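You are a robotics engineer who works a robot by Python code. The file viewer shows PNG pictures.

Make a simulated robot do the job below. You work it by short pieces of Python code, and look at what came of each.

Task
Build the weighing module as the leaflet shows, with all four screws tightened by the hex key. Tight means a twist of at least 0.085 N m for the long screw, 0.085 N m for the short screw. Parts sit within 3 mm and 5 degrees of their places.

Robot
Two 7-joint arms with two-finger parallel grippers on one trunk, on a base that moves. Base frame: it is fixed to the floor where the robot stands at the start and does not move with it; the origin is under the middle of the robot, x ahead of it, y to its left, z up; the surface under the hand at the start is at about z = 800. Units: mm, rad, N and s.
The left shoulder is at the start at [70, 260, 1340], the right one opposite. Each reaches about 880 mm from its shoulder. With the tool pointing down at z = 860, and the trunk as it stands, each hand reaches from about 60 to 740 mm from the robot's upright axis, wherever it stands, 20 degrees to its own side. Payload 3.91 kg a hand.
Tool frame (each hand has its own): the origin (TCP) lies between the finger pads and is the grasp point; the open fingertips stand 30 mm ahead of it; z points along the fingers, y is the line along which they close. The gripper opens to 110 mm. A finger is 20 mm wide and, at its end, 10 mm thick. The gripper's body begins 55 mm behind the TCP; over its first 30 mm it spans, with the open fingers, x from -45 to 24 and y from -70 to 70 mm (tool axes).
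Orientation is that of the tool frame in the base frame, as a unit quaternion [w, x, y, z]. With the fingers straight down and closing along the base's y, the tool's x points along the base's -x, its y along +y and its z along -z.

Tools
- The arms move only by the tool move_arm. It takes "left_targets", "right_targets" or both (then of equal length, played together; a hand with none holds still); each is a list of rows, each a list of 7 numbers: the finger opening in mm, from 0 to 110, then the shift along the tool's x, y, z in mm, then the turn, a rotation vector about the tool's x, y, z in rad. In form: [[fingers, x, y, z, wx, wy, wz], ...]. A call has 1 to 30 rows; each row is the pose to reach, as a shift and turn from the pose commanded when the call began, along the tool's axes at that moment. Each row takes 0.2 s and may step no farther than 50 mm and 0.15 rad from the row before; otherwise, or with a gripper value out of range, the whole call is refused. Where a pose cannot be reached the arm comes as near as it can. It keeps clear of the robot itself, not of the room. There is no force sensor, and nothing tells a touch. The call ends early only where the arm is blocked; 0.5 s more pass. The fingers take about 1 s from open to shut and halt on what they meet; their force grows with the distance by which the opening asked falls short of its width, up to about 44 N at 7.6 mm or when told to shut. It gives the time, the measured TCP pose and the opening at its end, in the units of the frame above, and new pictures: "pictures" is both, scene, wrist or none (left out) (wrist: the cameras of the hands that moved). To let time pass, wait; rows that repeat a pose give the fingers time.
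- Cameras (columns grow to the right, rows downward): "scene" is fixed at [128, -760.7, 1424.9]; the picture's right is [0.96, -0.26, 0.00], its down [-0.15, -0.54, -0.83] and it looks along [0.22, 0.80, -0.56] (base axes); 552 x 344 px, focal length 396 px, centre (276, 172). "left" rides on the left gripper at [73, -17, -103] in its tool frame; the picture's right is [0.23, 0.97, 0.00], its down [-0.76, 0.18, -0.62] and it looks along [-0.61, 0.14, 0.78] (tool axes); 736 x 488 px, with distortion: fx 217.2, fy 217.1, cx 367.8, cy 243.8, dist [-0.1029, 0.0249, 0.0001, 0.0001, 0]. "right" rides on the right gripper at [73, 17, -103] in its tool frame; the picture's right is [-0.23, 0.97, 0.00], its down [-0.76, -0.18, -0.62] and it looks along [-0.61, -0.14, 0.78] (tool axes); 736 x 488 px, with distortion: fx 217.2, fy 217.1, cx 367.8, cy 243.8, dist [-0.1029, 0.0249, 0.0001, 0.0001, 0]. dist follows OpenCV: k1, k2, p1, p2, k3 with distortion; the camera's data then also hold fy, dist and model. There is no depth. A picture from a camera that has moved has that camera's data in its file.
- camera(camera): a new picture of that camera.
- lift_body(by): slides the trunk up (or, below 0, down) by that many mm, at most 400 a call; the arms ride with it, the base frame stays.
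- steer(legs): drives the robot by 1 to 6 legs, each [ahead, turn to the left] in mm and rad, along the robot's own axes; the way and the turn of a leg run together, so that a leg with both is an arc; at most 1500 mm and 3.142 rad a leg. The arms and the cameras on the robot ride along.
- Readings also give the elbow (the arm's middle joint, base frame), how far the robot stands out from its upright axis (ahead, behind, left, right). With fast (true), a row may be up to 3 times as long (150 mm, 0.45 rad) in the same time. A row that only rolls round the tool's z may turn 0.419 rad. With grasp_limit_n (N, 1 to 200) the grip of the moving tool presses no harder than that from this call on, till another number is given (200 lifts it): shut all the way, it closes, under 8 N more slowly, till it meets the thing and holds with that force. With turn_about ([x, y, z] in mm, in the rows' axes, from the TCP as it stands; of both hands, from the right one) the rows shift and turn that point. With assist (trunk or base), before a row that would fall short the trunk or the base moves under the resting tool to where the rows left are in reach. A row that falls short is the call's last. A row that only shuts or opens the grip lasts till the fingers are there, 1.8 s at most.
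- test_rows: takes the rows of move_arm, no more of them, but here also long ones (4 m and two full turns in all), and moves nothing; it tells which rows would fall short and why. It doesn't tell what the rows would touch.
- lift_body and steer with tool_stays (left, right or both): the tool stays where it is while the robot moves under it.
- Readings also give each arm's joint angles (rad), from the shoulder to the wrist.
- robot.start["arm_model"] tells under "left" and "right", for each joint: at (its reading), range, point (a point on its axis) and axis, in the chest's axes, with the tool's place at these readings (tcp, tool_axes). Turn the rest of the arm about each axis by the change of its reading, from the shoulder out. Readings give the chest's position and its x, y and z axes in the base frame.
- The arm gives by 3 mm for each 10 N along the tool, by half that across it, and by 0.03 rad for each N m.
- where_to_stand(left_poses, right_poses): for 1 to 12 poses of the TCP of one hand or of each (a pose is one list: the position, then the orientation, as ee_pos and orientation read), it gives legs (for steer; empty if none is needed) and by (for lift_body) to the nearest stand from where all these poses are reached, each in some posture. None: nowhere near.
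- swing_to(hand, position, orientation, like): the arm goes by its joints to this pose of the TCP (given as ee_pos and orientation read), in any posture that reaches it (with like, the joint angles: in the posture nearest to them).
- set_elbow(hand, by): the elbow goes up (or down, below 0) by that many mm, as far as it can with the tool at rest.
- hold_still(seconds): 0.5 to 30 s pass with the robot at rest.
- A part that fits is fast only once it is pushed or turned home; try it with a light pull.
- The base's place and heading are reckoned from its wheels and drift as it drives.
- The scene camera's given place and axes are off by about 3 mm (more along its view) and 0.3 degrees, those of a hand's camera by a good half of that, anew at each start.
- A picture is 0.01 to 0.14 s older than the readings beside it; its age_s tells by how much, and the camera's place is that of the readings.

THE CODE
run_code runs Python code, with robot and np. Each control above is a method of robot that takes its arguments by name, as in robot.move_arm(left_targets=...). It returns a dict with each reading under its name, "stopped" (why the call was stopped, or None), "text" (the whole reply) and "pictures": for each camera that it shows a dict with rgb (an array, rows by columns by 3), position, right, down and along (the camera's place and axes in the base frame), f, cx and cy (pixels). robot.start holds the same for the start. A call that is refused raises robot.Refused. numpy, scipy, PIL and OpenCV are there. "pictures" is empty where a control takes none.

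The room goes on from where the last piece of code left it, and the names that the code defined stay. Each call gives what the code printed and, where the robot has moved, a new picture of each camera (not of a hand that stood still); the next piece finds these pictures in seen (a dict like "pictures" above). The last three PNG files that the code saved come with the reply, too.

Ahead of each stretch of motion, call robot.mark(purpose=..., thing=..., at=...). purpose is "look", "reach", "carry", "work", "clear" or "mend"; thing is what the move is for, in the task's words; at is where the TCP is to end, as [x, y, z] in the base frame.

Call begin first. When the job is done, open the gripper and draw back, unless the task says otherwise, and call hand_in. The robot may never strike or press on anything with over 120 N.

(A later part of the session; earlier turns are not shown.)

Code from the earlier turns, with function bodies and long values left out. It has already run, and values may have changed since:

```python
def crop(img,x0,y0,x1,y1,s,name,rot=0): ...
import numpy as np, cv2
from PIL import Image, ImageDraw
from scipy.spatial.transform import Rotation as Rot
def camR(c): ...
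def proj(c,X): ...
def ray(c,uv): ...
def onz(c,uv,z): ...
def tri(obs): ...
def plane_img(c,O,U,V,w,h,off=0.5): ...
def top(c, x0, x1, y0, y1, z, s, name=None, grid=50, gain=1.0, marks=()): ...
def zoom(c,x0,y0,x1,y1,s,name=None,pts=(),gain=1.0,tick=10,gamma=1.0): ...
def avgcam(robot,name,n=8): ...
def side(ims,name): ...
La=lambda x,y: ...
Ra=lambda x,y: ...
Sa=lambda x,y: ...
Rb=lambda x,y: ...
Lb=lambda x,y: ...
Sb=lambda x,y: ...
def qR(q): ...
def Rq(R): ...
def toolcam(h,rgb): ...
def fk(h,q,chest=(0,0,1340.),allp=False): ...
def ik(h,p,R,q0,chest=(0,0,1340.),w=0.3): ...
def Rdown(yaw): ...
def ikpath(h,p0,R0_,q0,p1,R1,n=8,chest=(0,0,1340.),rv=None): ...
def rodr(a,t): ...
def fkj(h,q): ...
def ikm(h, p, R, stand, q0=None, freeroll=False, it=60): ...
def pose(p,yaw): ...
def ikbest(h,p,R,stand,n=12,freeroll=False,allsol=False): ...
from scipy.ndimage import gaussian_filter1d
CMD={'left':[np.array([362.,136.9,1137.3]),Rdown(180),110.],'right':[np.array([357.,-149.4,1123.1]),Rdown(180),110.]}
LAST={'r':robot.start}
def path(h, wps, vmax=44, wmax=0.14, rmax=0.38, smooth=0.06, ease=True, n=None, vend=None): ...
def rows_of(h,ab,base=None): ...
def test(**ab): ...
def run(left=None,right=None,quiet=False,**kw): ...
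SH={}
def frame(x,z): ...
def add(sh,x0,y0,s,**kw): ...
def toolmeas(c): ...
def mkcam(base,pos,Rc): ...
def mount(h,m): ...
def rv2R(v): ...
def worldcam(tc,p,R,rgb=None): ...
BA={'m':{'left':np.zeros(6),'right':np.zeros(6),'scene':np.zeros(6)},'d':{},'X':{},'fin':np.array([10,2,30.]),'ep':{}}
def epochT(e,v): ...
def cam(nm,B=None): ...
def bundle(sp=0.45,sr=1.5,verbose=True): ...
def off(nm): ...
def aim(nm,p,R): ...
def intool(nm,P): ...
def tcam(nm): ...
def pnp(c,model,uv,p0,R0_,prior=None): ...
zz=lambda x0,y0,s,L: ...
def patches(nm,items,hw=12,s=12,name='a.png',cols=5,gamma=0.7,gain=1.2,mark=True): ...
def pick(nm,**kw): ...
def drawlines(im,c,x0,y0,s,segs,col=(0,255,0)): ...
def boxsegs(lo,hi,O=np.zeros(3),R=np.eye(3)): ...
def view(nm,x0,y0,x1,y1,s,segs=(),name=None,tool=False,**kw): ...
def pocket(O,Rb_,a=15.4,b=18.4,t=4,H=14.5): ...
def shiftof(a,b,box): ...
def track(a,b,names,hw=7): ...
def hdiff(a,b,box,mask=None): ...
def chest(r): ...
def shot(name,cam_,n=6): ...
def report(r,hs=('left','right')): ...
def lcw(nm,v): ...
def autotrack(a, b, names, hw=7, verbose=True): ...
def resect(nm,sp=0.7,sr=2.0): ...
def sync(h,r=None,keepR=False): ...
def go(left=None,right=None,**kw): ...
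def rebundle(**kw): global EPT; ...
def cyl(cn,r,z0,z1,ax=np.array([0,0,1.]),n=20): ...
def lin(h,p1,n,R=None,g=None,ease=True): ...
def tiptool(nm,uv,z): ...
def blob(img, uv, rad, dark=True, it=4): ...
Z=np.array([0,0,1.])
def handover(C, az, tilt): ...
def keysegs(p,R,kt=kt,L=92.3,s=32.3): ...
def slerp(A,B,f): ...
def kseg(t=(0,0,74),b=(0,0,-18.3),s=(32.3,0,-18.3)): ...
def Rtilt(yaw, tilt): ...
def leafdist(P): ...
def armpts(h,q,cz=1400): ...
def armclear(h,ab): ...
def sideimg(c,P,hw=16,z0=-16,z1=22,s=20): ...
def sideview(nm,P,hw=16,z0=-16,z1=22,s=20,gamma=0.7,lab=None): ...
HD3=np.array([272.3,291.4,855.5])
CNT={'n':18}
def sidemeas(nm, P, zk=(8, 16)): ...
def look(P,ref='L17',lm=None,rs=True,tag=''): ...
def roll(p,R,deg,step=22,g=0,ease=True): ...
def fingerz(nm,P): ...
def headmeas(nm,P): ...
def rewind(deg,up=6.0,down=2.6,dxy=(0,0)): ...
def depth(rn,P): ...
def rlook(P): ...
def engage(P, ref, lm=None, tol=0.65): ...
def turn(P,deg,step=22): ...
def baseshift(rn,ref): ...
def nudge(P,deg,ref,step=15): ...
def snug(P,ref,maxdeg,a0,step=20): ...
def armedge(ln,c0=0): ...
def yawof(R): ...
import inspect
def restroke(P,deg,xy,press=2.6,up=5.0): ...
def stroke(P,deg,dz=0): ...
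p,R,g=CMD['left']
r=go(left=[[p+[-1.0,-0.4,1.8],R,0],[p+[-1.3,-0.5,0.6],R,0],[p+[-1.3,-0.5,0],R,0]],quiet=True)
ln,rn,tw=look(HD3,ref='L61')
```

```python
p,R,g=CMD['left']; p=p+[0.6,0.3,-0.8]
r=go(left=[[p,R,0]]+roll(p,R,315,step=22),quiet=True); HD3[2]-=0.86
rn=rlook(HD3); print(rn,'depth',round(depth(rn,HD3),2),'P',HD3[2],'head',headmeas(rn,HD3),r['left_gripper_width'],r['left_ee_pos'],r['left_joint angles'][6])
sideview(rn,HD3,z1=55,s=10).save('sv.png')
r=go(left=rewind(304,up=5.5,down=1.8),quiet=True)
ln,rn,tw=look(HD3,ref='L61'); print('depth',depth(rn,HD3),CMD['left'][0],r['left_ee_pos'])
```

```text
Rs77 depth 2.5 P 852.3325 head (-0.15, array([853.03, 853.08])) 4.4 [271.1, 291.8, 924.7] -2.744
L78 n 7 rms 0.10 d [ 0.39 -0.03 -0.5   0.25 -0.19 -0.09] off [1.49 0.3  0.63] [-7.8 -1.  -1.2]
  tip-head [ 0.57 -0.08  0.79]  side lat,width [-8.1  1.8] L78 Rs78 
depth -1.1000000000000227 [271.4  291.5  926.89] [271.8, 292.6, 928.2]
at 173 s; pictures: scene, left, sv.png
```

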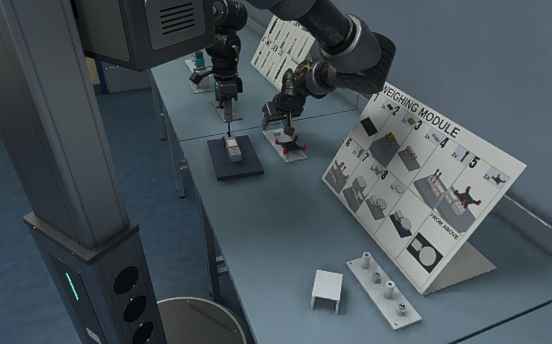

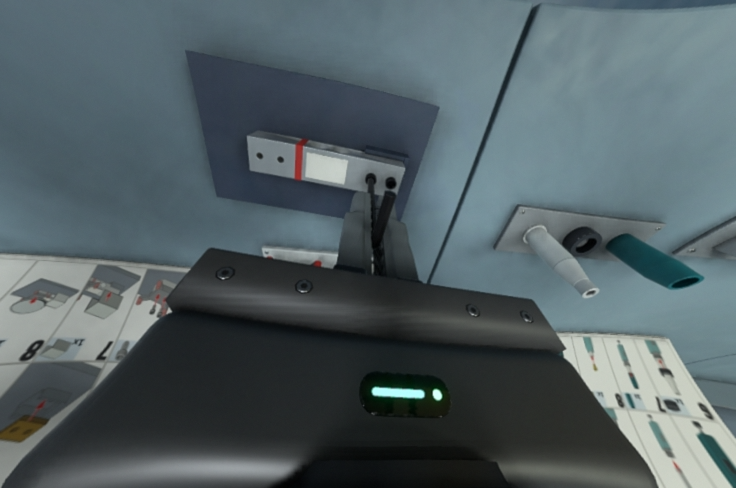

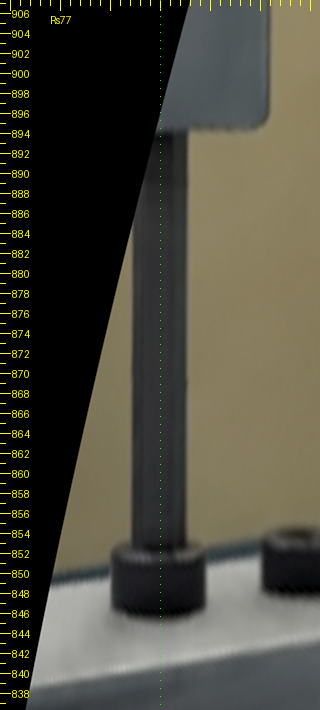

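```python
p,R,g=CMD['left']; d=np.array([-0.45,0.05,-4.3])
r=go(left=[[p+d*[1,1,0.5],R,0],[p+d,R,0]],quiet=True)
rn=rlook(HD3); dp=depth(rn,HD3); print('depth',dp)
if dp>1.8:
    ref=rn
    ln,rn=nudge(HD3,180,ref,step=22); HD3[2]-=0.5; print(headmeas(rn,HD3))
    sideview(rn,HD3,z1=25,s=16).save('sv.png')
```

```text
depth 1.3999999999999773
at 174 s; pictures: scene
```

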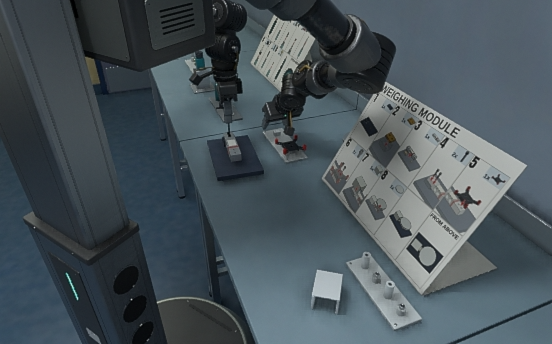

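```python
ref=rn
ln,rn=nudge(HD3,180,ref,step=22); HD3[2]-=0.5; print(headmeas(rn,HD3),depth(rn,HD3),LAST['r']['left_ee_pos'],CMD['left'][0])
sideview(rn,HD3,hw=30,z1=15,s=14).save('sv.png')
```

```text
turn 180 L80 Rs81 grip 4.4 lag mrad 1.9 j7 -0.597 arm [-0.3  0.8] base corner [-0.05  0.05] cell corner [-0.17  0.14] depth 3.3
(-0.05, array([852.33, 852.73])) 2.800000000000068 [272.3, 291.3, 924.1] [270.95 291.55 922.59]
at 176 s; pictures: scene, left, sv.png
```

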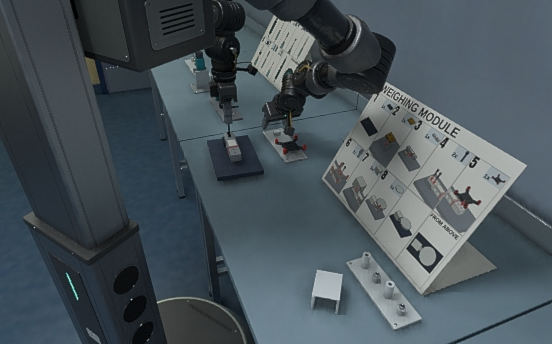

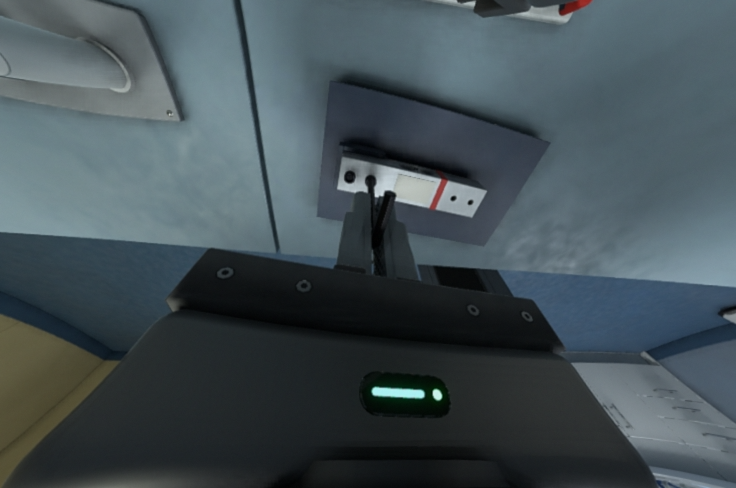

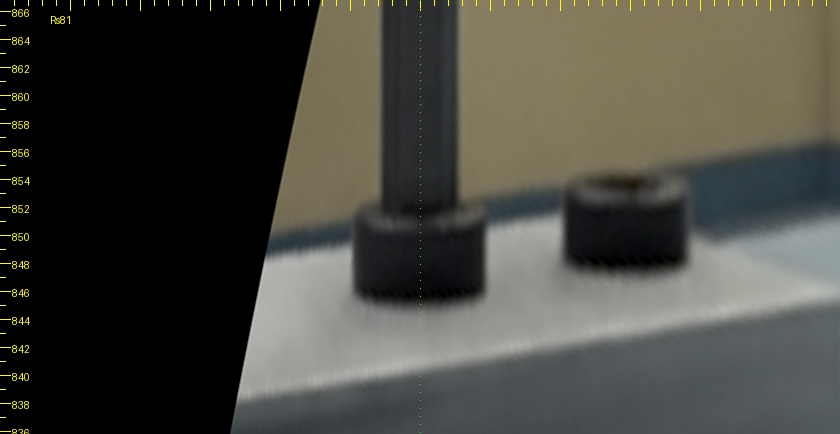

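```python
ln,rn,tot=snug(HD3,ref,132,0.25,step=22); print(tot,headmeas(rn,HD3),yawof(CMD['left'][1]))
```

```text
turn 22 L82 Rs83 grip 4.4 lag mrad 1.2 j7 -0.983 arm [-0.3  0.6] base corner [0.08 0.02] cell corner [ 0.12 -0.06] depth 2.7
turn 22 L84 Rs85 grip 4.4 lag mrad -2.1 j7 -1.375 arm [-0.5  0.6] base corner [0.11 0.08] cell corner [ 0.14 -0.02] depth 2.9
turn 22 L86 Rs87 grip 4.4 lag mrad 1.0 j7 -1.749 arm [-0.6  0.6] base corner [-0.01  0.09] cell corner [-0.04  0.09] depth 2.9
turn 22 L88 Rs89 grip 4.4 lag mrad 4.5 j7 -2.126 arm [-5.6 -6. ] base corner [0.07 0.04] cell corner [ 0.15 -0.1 ] depth 2.9
signal -6.05 [0.07 0.04] after 88
88 (-0.5, array([852.33, 852.53])) -89.0
at 179 s; pictures: scene, left
```

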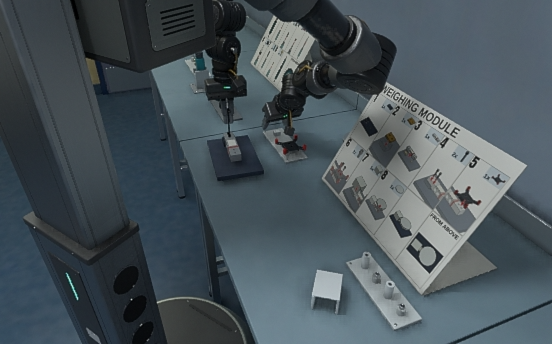

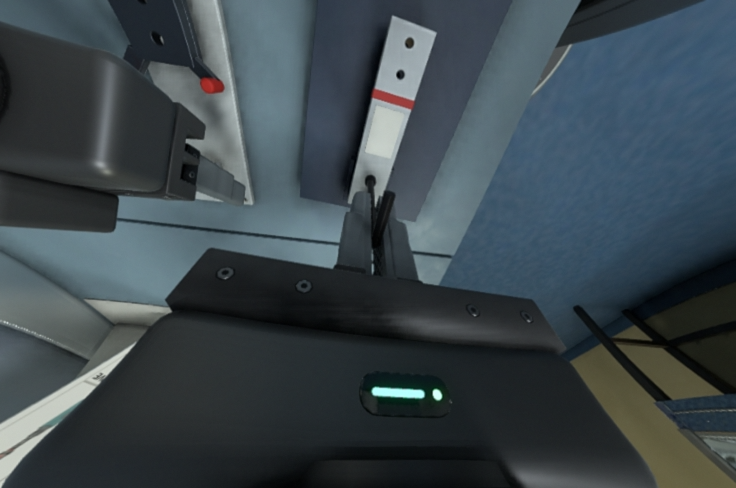

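```python
ks=['L52','L54','L56','L58','L60','L84','L86','L88']
for k in ks: print(k,armedge(k),SH[k]['g'],round(1000*Rot.from_matrix(SH[k]['R']@SH[k]['cmd'][1].T).as_rotvec()[2],1),SH[k]['q'][6])
ims=[view(k,355,170,405,250,5,gamma=0.6) for k in ks]
W=ims[0].width;H=ims[0].height
im=Image.new('RGB',(W*4,H*2))
for i,a in enumerate(ims): im.paste(a,((i%4)*W,(i//4)*H))
im.save('v.png')
```

```text
L52 [-0.4  0.6] 4.3 0.5 -1.34
L54 [-1.3 -0.2] 4.3 7.4 -1.686
L56 [-4.9 -3.4] 4.4 11.3 -2.035
L58 [-5.9 -4.9] 4.7 15.9 -2.196
L60 [-1.8 -0.9] 4.5 -1.6 -2.098
L84 [-0.5  0.6] 4.4 1.4 -1.375
L86 [-0.6  0.6] 4.4 4.5 -1.749
L88 [-5.6 -6. ] 4.4 8.0 -2.126
at 179 s; pictures: v.png
```

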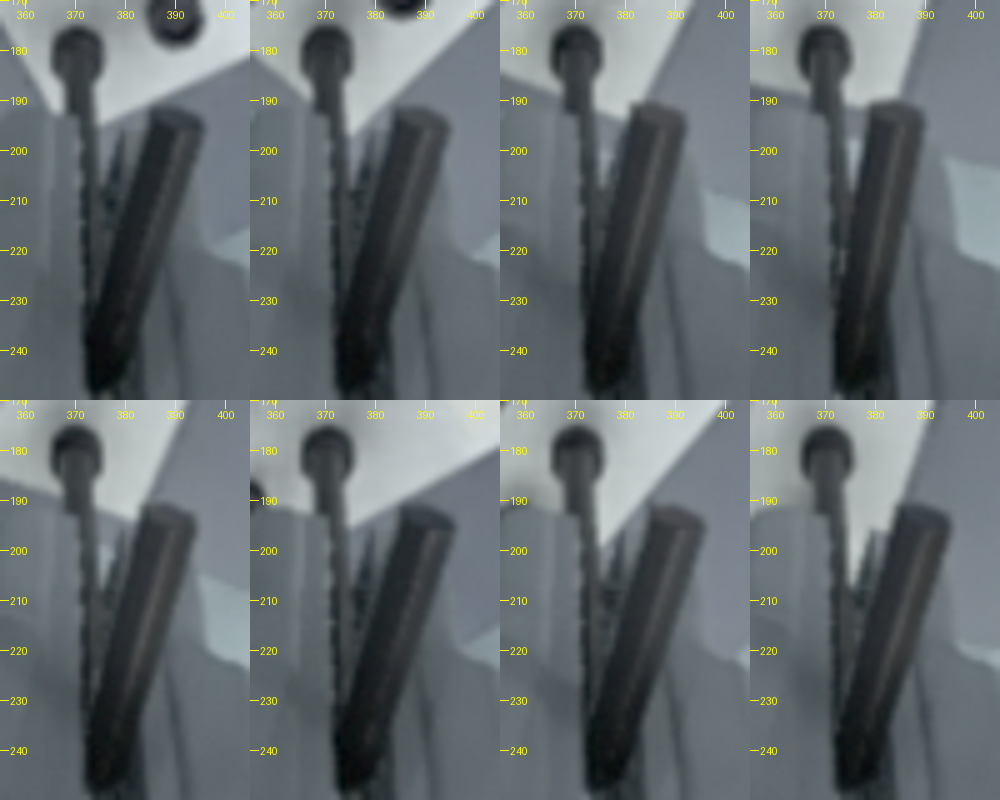

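```python
def armedge2(ln):
    G=cv2.cvtColor(SH[ln]['rgb'],cv2.COLOR_RGB2GRAY).astype(np.float32)
    vs=np.arange(197,205); us=np.arange(-10,10.01,0.1)
    U=(392.6-0.29*(vs[:,None]-206)+us[None,:]).astype(np.float32); V=np.repeat(vs[:,None],len(us),1).astype(np.float32)
    prof=cv2.remap(G,U-0.5,V-0.5,cv2.INTER_CUBIC).mean(0); g=gaussian_filter1d(prof,5,order=1)
    return round(us[20+np.argmax(g[20:140])],2)
print([(k,armedge2(k)) for k in ks])
ln,rn=nudge(HD3,22,ref,step=22); print(armedge2(ln))
def strip(ks,name='v.png'):
    ims=[view(k,355,170,405,250,5,gamma=0.6) for k in ks]; W=ims[0].width;H=ims[0].height
    im=Image.new('RGB',(W*len(ks),H))
    for i,a in enumerate(ims): im.paste(a,(i*W,0))
    im.save(name)
strip(['L86','L88',ln,'L58'])
```

```text
[('L52', np.float64(0.6)), ('L54', np.float64(-0.2)), ('L56', np.float64(-2.8)), ('L58', np.float64(-5.1)), ('L60', np.float64(-0.9)), ('L84', np.float64(0.6)), ('L86', np.float64(0.6)), ('L88', np.float64(-0.0))]
turn 22 L90 Rs91 grip 4.6 lag mrad 13.2 j7 -2.48 arm [-4.5 -3.6] base corner [-0.02  0.15] cell corner [-0.18  0.02] depth 2.9
-3.7
at 180 s; pictures: scene, left, v.png
```

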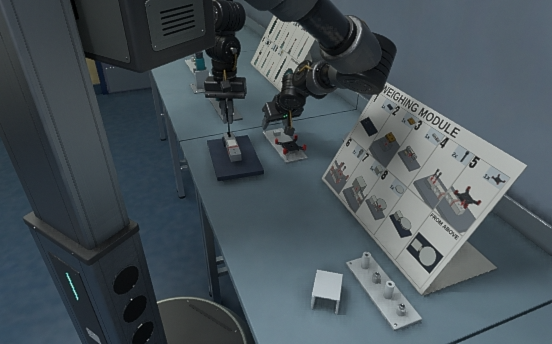

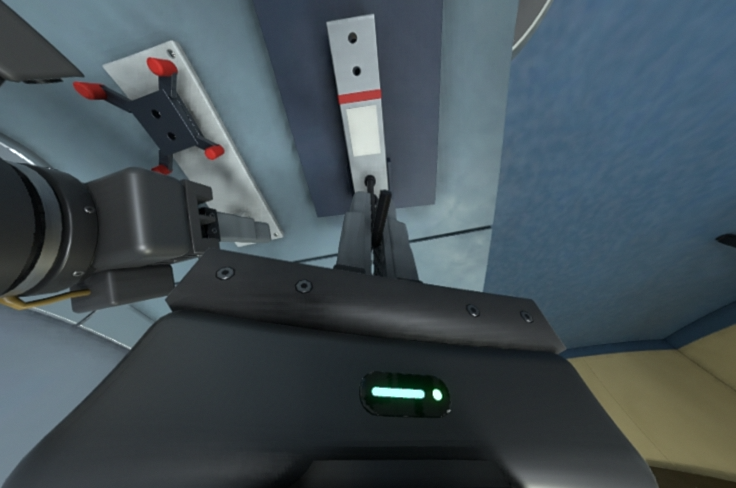

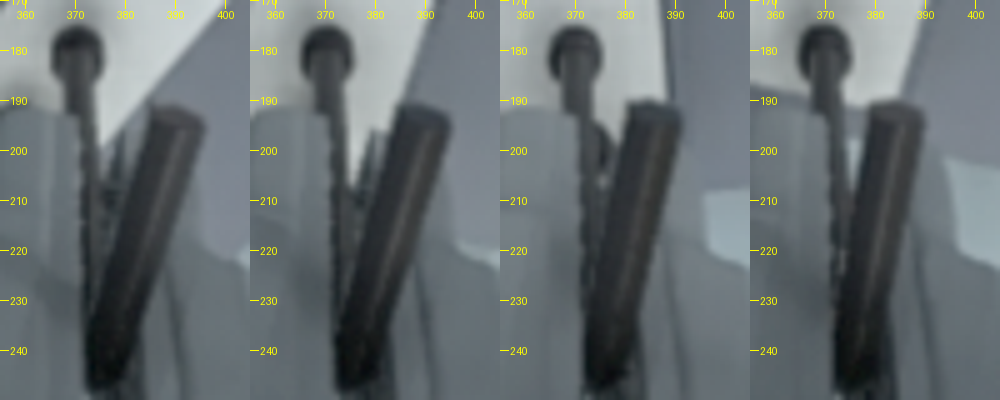

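```python
ln,rn=nudge(HD3,6,ref,step=22); print(armedge2(ln))
strip(['L86','L90',ln,'L58'])
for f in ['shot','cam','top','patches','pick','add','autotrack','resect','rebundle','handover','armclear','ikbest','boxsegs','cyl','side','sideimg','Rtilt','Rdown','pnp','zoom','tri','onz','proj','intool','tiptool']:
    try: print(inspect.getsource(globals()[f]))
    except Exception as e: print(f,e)
print({k:np.round(v,1).tolist() for k,v in BA['X'].items()})
```

```text
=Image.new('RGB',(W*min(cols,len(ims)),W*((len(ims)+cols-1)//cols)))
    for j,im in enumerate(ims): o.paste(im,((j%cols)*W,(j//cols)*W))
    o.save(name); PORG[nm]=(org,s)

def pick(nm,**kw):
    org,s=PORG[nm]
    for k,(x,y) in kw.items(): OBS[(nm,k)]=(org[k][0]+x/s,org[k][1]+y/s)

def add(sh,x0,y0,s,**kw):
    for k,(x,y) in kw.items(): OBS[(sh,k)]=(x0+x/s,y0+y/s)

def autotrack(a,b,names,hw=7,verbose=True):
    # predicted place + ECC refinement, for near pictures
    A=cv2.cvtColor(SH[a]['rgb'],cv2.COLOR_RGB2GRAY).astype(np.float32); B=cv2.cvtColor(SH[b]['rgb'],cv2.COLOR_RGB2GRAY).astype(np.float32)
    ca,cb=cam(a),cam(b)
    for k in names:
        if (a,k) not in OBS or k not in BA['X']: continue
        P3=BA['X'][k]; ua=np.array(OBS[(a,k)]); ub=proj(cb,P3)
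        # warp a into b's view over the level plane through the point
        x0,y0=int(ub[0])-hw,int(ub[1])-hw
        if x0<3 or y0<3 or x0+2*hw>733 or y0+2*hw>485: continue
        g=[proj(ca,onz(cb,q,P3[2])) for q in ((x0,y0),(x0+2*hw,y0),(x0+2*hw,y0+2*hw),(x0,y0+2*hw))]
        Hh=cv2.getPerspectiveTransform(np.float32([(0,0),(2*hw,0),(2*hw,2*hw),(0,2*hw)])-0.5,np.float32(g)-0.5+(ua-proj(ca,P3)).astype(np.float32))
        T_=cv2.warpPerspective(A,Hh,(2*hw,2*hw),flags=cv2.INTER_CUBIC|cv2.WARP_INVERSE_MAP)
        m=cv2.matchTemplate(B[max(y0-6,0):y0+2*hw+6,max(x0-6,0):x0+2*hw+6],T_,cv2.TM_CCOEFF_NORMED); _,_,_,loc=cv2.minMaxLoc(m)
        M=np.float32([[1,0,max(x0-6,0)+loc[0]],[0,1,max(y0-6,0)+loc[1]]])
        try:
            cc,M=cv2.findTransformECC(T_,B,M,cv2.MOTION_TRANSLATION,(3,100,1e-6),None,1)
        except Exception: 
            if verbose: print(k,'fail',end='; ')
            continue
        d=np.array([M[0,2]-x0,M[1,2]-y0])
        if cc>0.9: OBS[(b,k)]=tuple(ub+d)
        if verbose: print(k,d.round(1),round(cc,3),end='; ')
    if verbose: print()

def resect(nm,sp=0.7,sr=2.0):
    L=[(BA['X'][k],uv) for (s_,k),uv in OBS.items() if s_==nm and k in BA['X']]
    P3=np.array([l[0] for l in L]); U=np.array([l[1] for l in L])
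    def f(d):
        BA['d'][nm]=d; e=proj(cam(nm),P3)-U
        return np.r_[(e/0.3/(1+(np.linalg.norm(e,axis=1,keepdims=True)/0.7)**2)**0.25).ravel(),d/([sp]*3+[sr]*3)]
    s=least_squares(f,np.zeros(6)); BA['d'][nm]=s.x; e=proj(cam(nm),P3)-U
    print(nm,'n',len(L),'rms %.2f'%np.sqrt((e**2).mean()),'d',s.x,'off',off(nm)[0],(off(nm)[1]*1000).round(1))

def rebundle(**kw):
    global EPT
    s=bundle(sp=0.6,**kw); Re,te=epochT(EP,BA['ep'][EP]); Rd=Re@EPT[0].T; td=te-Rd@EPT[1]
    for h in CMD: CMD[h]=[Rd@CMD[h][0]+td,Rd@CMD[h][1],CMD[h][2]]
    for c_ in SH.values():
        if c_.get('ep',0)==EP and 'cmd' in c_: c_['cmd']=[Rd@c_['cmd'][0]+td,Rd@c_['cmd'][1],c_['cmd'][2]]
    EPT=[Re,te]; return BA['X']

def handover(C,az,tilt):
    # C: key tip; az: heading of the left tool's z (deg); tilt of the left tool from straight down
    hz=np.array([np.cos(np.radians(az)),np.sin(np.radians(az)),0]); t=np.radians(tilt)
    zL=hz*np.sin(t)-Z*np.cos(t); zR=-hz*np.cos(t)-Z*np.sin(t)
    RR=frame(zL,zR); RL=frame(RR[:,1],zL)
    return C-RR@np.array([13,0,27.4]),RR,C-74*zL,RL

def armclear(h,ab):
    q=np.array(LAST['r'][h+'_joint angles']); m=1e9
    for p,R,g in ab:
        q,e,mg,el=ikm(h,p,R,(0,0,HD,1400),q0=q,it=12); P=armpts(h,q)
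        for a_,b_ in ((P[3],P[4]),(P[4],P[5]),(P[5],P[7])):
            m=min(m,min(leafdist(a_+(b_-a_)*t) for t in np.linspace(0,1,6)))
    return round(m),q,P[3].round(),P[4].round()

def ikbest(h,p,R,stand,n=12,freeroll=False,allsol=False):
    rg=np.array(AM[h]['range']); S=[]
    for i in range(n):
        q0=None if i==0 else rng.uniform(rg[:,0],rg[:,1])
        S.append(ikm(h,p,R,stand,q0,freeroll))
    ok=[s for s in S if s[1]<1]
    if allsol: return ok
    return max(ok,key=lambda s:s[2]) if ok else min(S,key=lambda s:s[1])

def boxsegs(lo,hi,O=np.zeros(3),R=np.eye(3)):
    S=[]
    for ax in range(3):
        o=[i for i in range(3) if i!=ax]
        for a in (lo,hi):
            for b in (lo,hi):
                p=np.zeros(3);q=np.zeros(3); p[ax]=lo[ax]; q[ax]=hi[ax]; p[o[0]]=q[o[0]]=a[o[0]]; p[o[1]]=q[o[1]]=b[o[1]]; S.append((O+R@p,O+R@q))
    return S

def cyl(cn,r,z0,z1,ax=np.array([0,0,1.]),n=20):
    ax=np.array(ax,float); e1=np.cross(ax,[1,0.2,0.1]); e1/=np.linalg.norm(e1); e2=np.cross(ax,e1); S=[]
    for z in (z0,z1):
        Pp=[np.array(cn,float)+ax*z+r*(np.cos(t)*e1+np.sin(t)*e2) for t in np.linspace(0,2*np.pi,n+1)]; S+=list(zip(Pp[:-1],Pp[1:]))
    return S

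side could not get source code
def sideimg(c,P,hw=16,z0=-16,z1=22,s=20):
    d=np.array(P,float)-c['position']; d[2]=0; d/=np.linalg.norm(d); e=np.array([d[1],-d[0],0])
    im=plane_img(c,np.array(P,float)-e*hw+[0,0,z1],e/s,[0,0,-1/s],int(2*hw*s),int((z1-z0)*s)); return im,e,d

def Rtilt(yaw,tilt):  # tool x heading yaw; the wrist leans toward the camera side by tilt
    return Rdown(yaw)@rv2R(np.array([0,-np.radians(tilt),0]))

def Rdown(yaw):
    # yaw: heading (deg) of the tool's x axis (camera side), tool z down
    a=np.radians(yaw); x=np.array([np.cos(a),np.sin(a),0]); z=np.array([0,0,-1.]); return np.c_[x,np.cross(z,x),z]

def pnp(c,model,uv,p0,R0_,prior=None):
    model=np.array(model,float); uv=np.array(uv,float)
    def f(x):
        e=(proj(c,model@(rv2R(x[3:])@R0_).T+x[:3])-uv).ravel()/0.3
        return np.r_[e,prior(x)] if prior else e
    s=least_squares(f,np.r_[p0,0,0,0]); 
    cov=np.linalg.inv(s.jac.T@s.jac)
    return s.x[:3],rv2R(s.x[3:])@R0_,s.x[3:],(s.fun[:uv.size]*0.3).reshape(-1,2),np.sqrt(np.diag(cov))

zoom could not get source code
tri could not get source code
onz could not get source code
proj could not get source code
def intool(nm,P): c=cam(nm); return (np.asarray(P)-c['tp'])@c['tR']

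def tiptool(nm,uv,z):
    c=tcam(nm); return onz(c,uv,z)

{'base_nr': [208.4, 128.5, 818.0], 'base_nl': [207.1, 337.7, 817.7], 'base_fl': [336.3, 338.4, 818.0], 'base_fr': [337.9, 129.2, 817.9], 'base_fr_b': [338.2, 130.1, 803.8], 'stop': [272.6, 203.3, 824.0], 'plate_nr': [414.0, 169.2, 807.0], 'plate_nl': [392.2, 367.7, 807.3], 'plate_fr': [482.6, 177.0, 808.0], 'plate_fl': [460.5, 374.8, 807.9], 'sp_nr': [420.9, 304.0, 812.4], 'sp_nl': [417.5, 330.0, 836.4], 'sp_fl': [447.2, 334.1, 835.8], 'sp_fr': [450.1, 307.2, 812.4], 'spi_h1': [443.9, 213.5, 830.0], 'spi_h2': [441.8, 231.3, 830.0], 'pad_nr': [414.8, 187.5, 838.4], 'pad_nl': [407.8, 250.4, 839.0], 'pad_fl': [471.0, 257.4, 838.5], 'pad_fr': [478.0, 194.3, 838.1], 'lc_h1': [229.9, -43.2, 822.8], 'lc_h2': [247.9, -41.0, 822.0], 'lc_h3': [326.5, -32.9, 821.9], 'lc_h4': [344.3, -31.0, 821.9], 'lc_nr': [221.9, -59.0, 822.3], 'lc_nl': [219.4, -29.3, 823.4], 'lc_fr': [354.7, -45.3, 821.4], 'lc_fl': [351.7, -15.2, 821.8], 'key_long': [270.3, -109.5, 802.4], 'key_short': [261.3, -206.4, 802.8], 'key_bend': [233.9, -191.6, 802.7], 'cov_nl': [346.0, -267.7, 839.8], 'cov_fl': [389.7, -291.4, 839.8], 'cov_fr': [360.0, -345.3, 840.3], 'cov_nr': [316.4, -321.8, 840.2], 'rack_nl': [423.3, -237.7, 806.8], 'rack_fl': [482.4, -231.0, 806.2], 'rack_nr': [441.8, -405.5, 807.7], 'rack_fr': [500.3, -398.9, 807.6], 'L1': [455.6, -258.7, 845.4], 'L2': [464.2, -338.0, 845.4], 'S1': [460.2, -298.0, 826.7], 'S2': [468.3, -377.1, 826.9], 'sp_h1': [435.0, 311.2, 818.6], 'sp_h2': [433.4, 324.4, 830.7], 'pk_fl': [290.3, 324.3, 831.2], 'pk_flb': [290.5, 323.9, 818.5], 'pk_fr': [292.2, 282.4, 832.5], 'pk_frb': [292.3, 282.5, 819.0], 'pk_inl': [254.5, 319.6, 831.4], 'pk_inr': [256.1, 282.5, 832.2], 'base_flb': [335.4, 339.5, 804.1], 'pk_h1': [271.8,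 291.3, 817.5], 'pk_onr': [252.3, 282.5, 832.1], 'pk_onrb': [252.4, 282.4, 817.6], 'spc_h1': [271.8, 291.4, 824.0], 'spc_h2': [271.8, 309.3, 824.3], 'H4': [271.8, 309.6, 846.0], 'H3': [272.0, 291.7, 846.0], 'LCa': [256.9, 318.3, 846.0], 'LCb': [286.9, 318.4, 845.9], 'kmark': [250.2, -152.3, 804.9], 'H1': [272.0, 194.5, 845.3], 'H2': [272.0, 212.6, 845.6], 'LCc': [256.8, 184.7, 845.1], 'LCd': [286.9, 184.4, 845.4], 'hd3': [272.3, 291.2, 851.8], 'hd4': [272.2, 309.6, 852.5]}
at 180 s; pictures: scene, left, v.png
```

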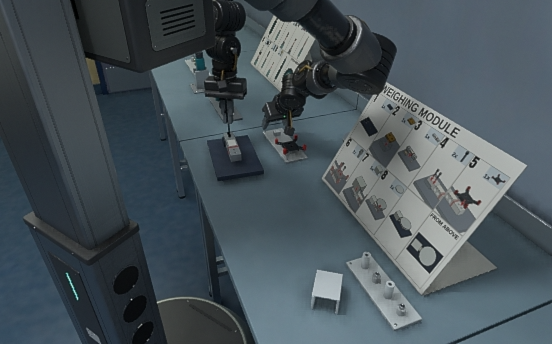

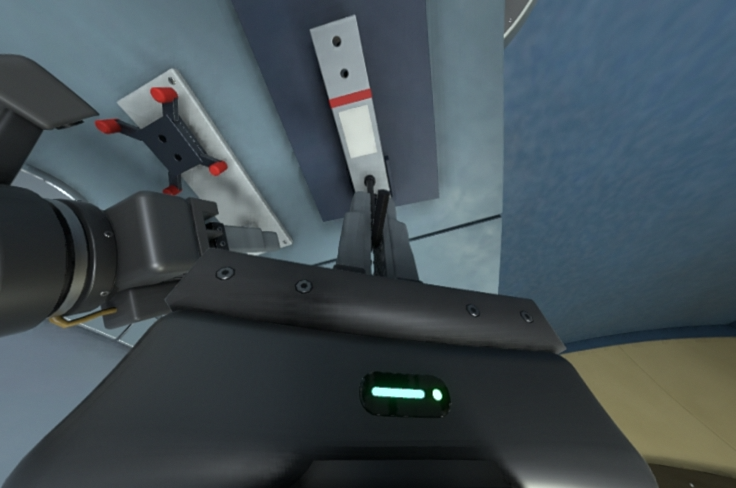

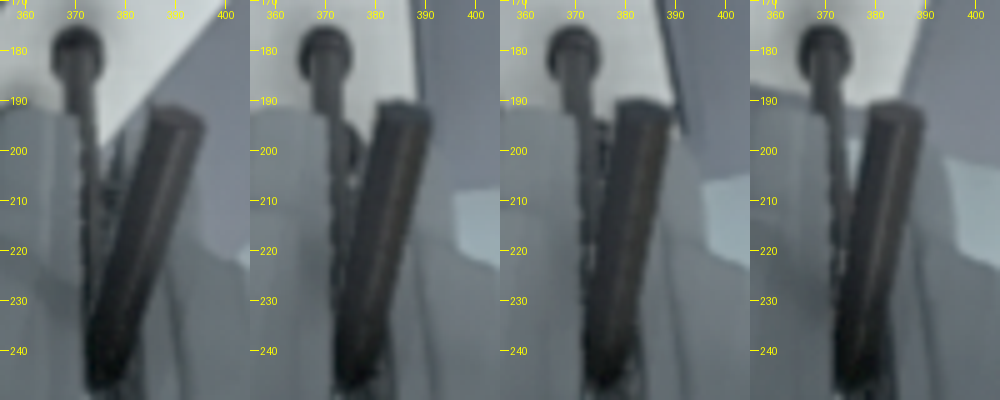

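```python
print(CNT, LAST['r']['left_gripper_width'], [k for k in SH if k[0]=='R'][:45])
Image.fromarray(SH['Rs93']['rgb']).save('r.png')
print(cam('Rs93')['position'])
view('L92',90,70,250,210,6,name='v.png',gamma=0.6)
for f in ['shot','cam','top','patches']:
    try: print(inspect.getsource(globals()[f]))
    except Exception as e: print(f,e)
```

```text
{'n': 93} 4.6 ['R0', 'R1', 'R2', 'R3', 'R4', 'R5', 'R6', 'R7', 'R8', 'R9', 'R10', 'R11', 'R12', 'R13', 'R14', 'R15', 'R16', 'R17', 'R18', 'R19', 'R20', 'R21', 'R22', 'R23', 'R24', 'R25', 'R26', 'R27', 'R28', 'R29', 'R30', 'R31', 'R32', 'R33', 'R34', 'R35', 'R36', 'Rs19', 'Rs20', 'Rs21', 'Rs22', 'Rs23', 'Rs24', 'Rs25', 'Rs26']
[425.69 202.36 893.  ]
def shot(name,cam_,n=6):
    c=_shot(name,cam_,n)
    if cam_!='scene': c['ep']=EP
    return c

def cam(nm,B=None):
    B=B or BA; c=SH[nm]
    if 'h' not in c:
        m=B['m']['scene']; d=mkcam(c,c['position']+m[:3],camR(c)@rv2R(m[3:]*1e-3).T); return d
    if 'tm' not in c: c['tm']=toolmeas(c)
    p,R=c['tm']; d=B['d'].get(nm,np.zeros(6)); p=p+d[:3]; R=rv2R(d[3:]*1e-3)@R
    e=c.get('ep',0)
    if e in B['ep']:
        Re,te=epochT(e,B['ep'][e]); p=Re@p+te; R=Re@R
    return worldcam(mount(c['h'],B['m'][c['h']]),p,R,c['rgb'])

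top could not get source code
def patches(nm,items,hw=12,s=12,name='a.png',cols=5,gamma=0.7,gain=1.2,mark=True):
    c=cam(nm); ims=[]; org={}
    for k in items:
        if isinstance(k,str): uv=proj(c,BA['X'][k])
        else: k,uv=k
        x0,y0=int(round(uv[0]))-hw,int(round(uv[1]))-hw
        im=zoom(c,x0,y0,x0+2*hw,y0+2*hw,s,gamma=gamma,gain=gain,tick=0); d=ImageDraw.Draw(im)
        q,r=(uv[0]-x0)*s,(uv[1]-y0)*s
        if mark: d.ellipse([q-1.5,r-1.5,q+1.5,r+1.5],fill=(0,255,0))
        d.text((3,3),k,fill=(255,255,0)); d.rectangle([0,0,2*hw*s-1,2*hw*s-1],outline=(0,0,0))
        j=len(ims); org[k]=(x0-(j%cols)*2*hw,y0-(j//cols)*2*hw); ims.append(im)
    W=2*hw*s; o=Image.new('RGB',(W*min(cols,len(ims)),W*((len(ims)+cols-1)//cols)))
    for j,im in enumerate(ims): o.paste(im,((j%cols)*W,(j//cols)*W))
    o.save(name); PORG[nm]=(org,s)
at 180 s; pictures: r.png, v.png
```

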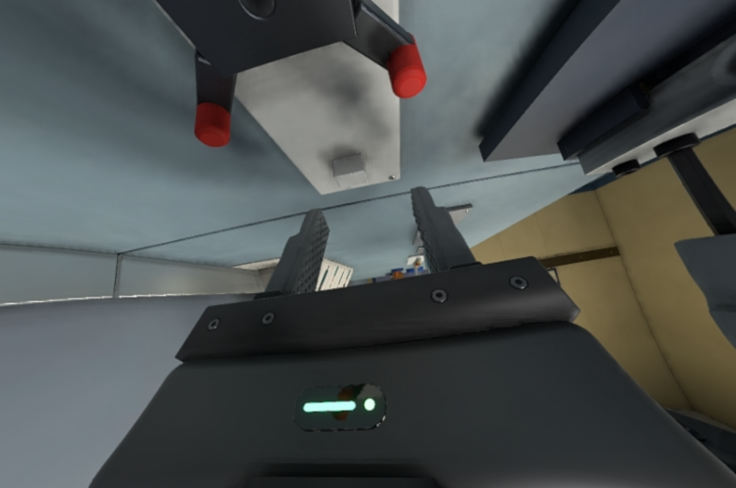

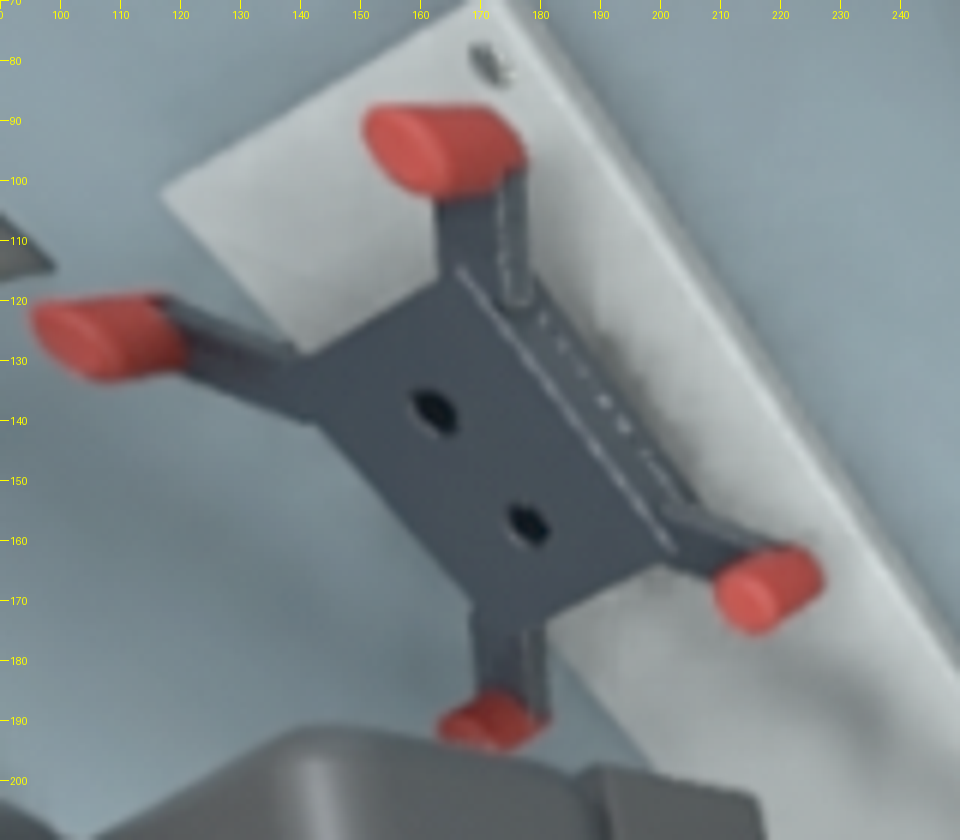

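```python
SPC=(BA['X']['spi_h1']+BA['X']['spi_h2'])/2
L=[]
for k,s in SH.items():
    if 'h' not in s: continue
    try: c=cam(k)
    except Exception: continue
    v=SPC-c['position']
    if v@c['along']<0: continue
    uv=proj(c,SPC)
    if 20<uv[0]<716 and 10<uv[1]<330:
        d=np.linalg.norm(v); L.append((k,round(d),round(np.degrees(np.arctan2(-v[1],-v[0]))),round(np.degrees(np.arcsin(-v[2]/d))),uv.round().tolist()))
print([l for l in L if not l[0].startswith('Rs')])
print([k for k in SH if 'h' not in SH[k]])
```

```text
[('L0', 449, -145, 66, [402.0, 182.0]), ('R0', 553, -114, 45, [580.0, 139.0]), ('L1', 147, -58, 76, [408.0, 42.0]), ('L2', 64, -57, 47, [446.0, 103.0]), ('L3', 65, -57, 46, [445.0, 109.0]), ('R4', 269, 153, 44, [579.0, 158.0]), ('R5', 237, 143, 37, [589.0, 212.0]), ('R6', 231, 144, 35, [598.0, 213.0]), ('R7', 231, 144, 34, [600.0, 216.0]), ('R8', 232, 144, 34, [599.0, 216.0]), ('R13', 294, 134, 41, [536.0, 219.0]), ('R14', 286, 134, 39, [544.0, 226.0]), ('R15', 284, 134, 39, [546.0, 229.0]), ('R16', 281, 133, 38, [545.0, 232.0]), ('R17', 269, 134, 35, [558.0, 242.0]), ('R18', 266, 134, 34, [561.0, 245.0]), ('R19', 267, 134, 35, [560.0, 244.0]), ('R23', 280, 138, 42, [545.0, 210.0]), ('R24', 275, 137, 41, [547.0, 214.0]), ('R25', 270, 137, 39, [552.0, 219.0]), ('R26', 258, 137, 36, [567.0, 232.0]), ('R27', 258, 137, 36, [567.0, 232.0]), ('R28', 297, 137, 45, [531.0, 201.0]), ('L12', 510, 141, 39, [592.0, 181.0]), ('R33', 244, -96, 43, [229.0, 95.0]), ('L13', 377, 173, 53, [408.0, 214.0]), ('L14', 326, -178, 52, [410.0, 237.0]), ('R34', 244, -96, 43, [229.0, 95.0]), ('L15', 326, -178, 52, [411.0, 237.0]), ('L16', 326, -178, 52, [411.0, 237.0]), ('R35', 268, -93, 43, [243.0, 94.0]), ('L17', 320, 167, 41, [263.0, 260.0]), ('L19', 319, 166, 40, [259.0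, 263.0]), ('L20', 317, 167, 40, [259.0, 264.0]), ('L21', 329, 148, 37, [415.0, 294.0]), ('L22', 280, 174, 45, [172.0, 162.0]), ('L23', 324, 164, 39, [283.0, 277.0]), ('L25', 280, 174, 45, [172.0, 160.0]), ('L26', 322, 164, 38, [282.0, 279.0]), ('L27', 321, 164, 38, [283.0, 279.0]), ('L29', 279, 175, 45, [171.0, 161.0]), ('L30', 324, 164, 38, [284.0, 278.0]), ('L31', 321, 164, 38, [283.0, 279.0]), ('L33', 279, 175, 45, [171.0, 161.0]), ('L34', 321, 164, 38, [282.0, 278.0]), ('L35', 321, 164, 38, [282.0, 279.0]), ('L38', 319, 143, 38, [462.0, 278.0]), ('L40', 308, 137, 39, [507.0, 249.0]), ('L42', 293, 134, 42, [547.0, 205.0]), ('L44', 276, 131, 45, [579.0, 139.0]), ('L46', 259, 131, 49, [603.0, 43.0]), ('L61', 316, 171, 40, [273.0, 266.0]), ('L62', 314, 171, 40, [272.0, 268.0]), ('L64', 323, 151, 38, [424.0, 287.0]), ('L67', 281, 180, 46, [188.0, 174.0]), ('L68', 314, 171, 40, [273.0, 268.0]), ('L69', 314, 170, 40, [272.0, 268.0]), ('L70', 313, 171, 40, [273.0, 269.0]), ('L73', 313, 171, 40, [272.0, 268.0]), ('L75', 311, 171, 40, [271.0, 268.0]), ('L76', 310, 171, 39, [271.0, 271.0]), ('L78', 317, 168, 39, [296.0, 280.0]), ('L88', 247, -180, 52, [151.0, 20.0]), ('L90', 265, -179, 48, [167.0, 127.0]), ('L92', 270, -179, 47, [172.0, 150.0])]
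['S0', 'S2', 'S3', 'S13', 'S31', 'S32', 'S33']
at 180 s; pictures: none, as the robot has not moved
```

```python
def crop_at(k,P,rad,size=480,gamma=0.55):
    c=cam(k); d=np.linalg.norm(P-c['position']); a=(P-c['position'])/d; e1=np.cross(a,[0,0,1.]); e1/=np.linalg.norm(e1); e2=np.cross(a,e1)
    s=size/(2*rad); im=plane_img(c,P-e1*rad-e2*rad,e1/s,e2/s,size,size); im=Image.fromarray((255*(im/255.)**gamma).astype(np.uint8)); ImageDraw.Draw(im).text((4,4),k,fill=(255,255,0)); return im
def mosaic(ims,cols,name):
    W=max(a.width for a in ims);H=max(a.height for a in ims); o=Image.new('RGB',(W*cols,H*((len(ims)+cols-1)//cols)))
    for i,a in enumerate(ims): o.paste(a,((i%cols)*W,(i//cols)*H))
    o.save(name)
mosaic([crop_at(k,SPC,55) for k in ['L1','L2','R34','R7','R18','L92']],3,'v.png')
for k in ['R33','R35','R34','L13','L14','L12']:
    pass
mosaic([Image.fromarray(SH[k]['rgb']) for k in ['R34','L14','L0','R0']],2,'r.png')
```

```text
at 180 s; pictures: v.png, r.png
```

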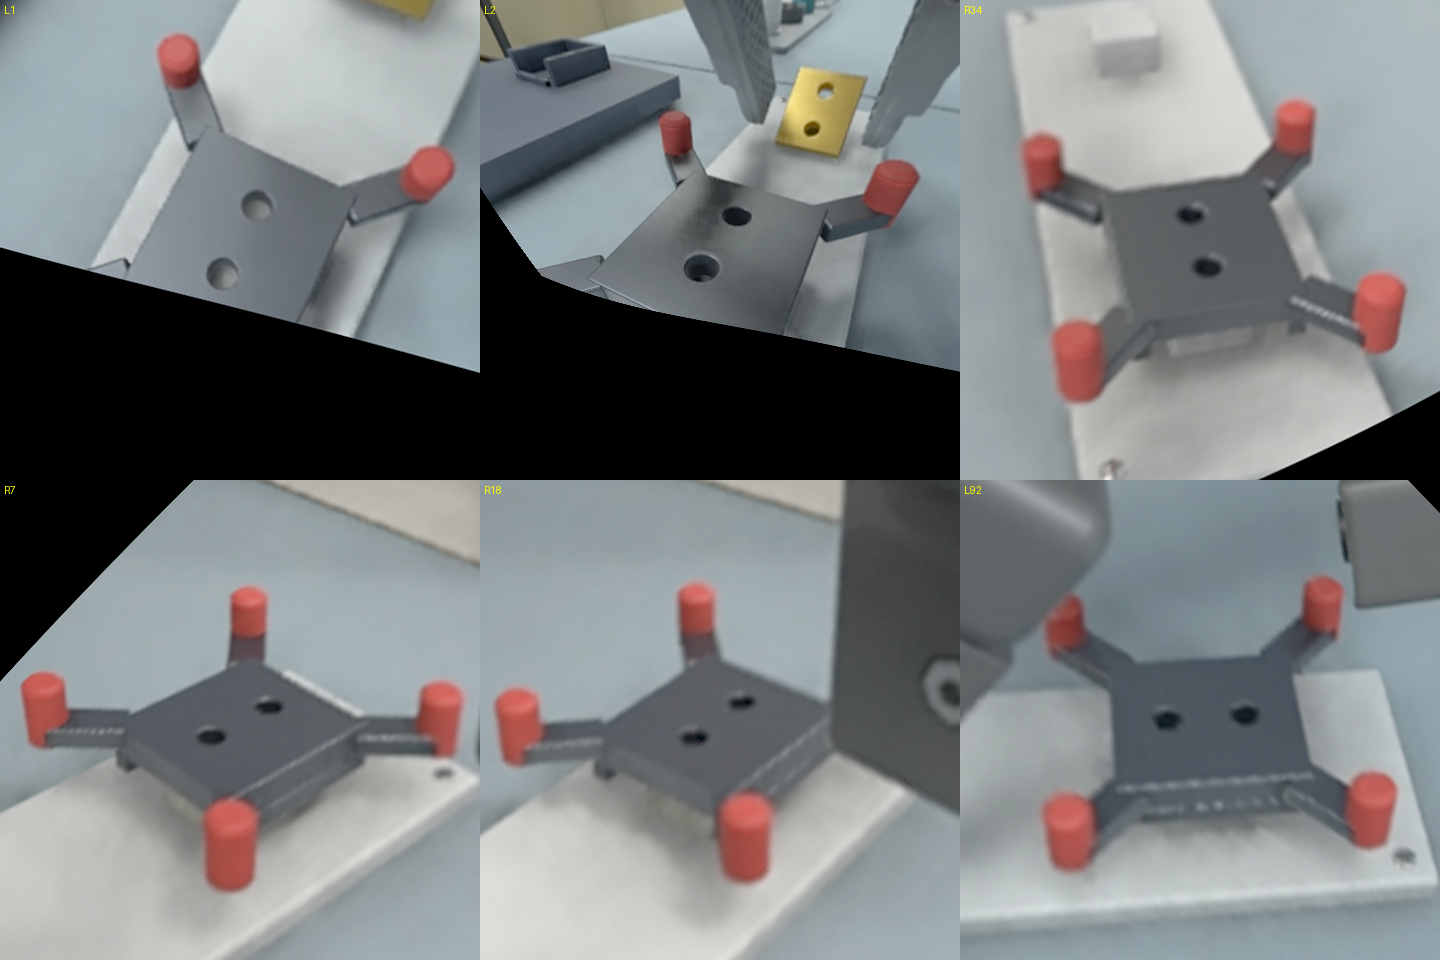

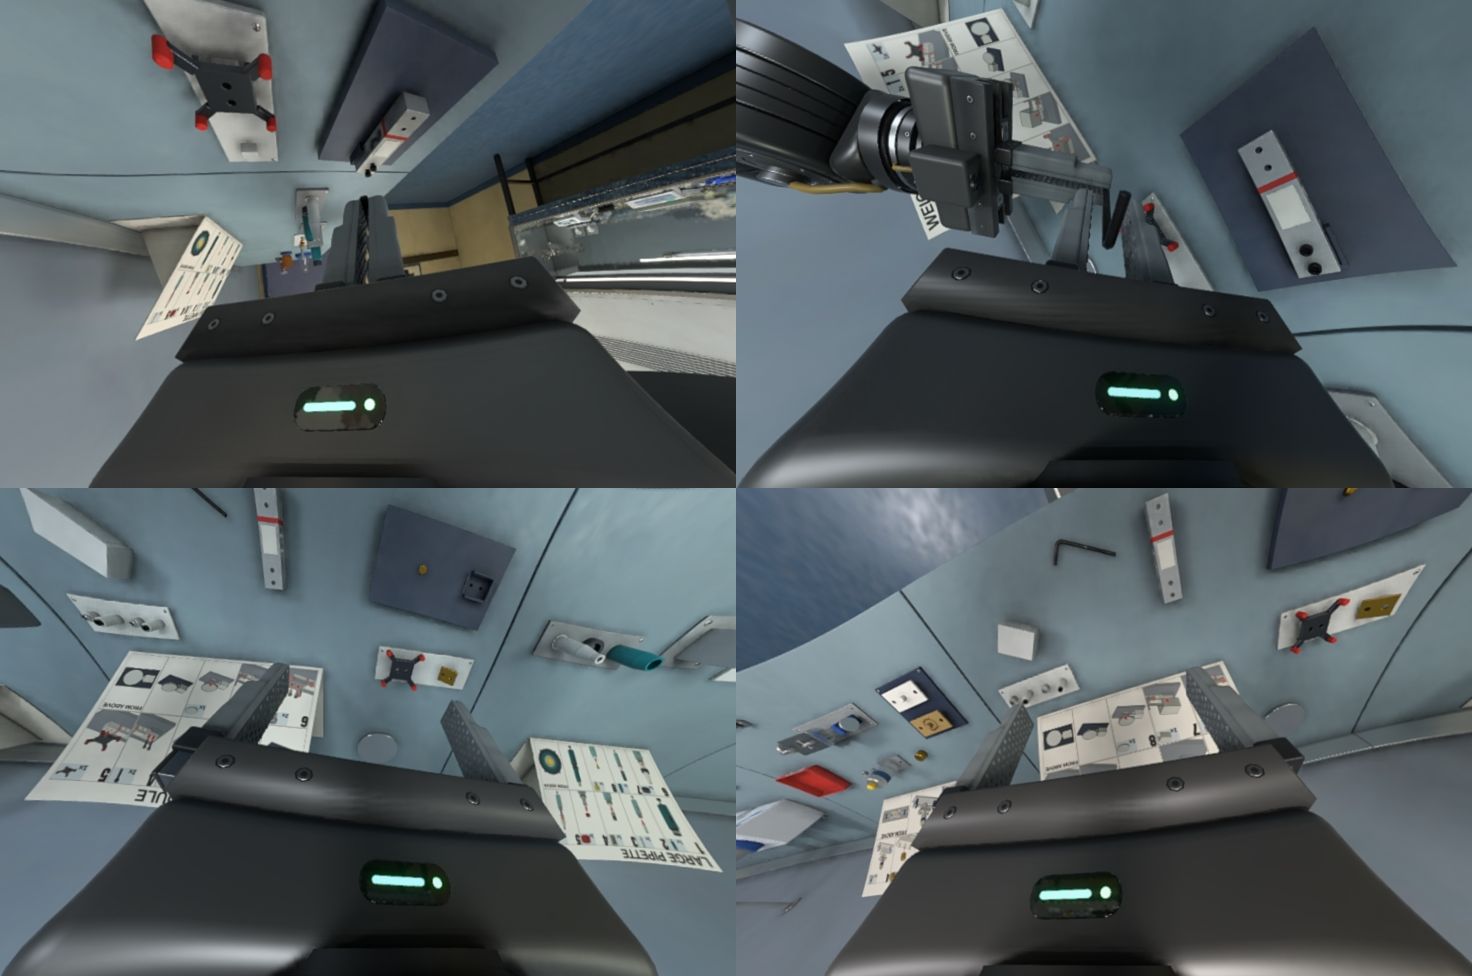

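```python
a=BA['X']['spi_h2']-BA['X']['spi_h1']; a[2]=0; a/=np.linalg.norm(a); b=np.array([a[1],-a[0],0]); print(np.degrees(np.arctan2(a[1],a[0])),SPC)
def rect(k,O,e1,e2,hw,hh,s,gamma=0.6,grid=10):
    im=plane_img(cam(k),O-e1*hw+e2*hh,e1/s,-e2/s,int(2*hw*s),int(2*hh*s)); im=Image.fromarray((255*(im/255.)**gamma).astype(np.uint8)); d=ImageDraw.Draw(im)
    for x in np.arange(-(hw//grid)*grid,hw+1,grid):
        for y in np.arange(-(hh//grid)*grid,hh+1,grid):
            u,v=(x+hw)*s,(hh-y)*s; d.line([(u-2,v),(u+2,v)],fill=(0,255,0)); d.line([(u,v-2),(u,v+2)],fill=(0,255,0))
        d.text(((x+hw)*s-6,2),str(int(x)),fill=(255,255,0))
    for y in np.arange(-(hh//grid)*grid,hh+1,grid): d.text((2,(hh-y)*s-5),str(int(y)),fill=(255,255,0))
    d.text((30,16),k,fill=(255,255,0)); return im
ims=[rect(k,SPC,b,a,40,40,7) for k in ['L1','L2','R34','Rs93']]
ims+=[rect('R34',SPC-a*22,b,Z,40,20,7),rect('L92',SPC-b*19,-a,Z,40,20,7)]
mosaic(ims,3,'v.png')
```

```text
96.66504087931945 [442.89 222.4  830.01]
at 180 s; pictures: v.png
```

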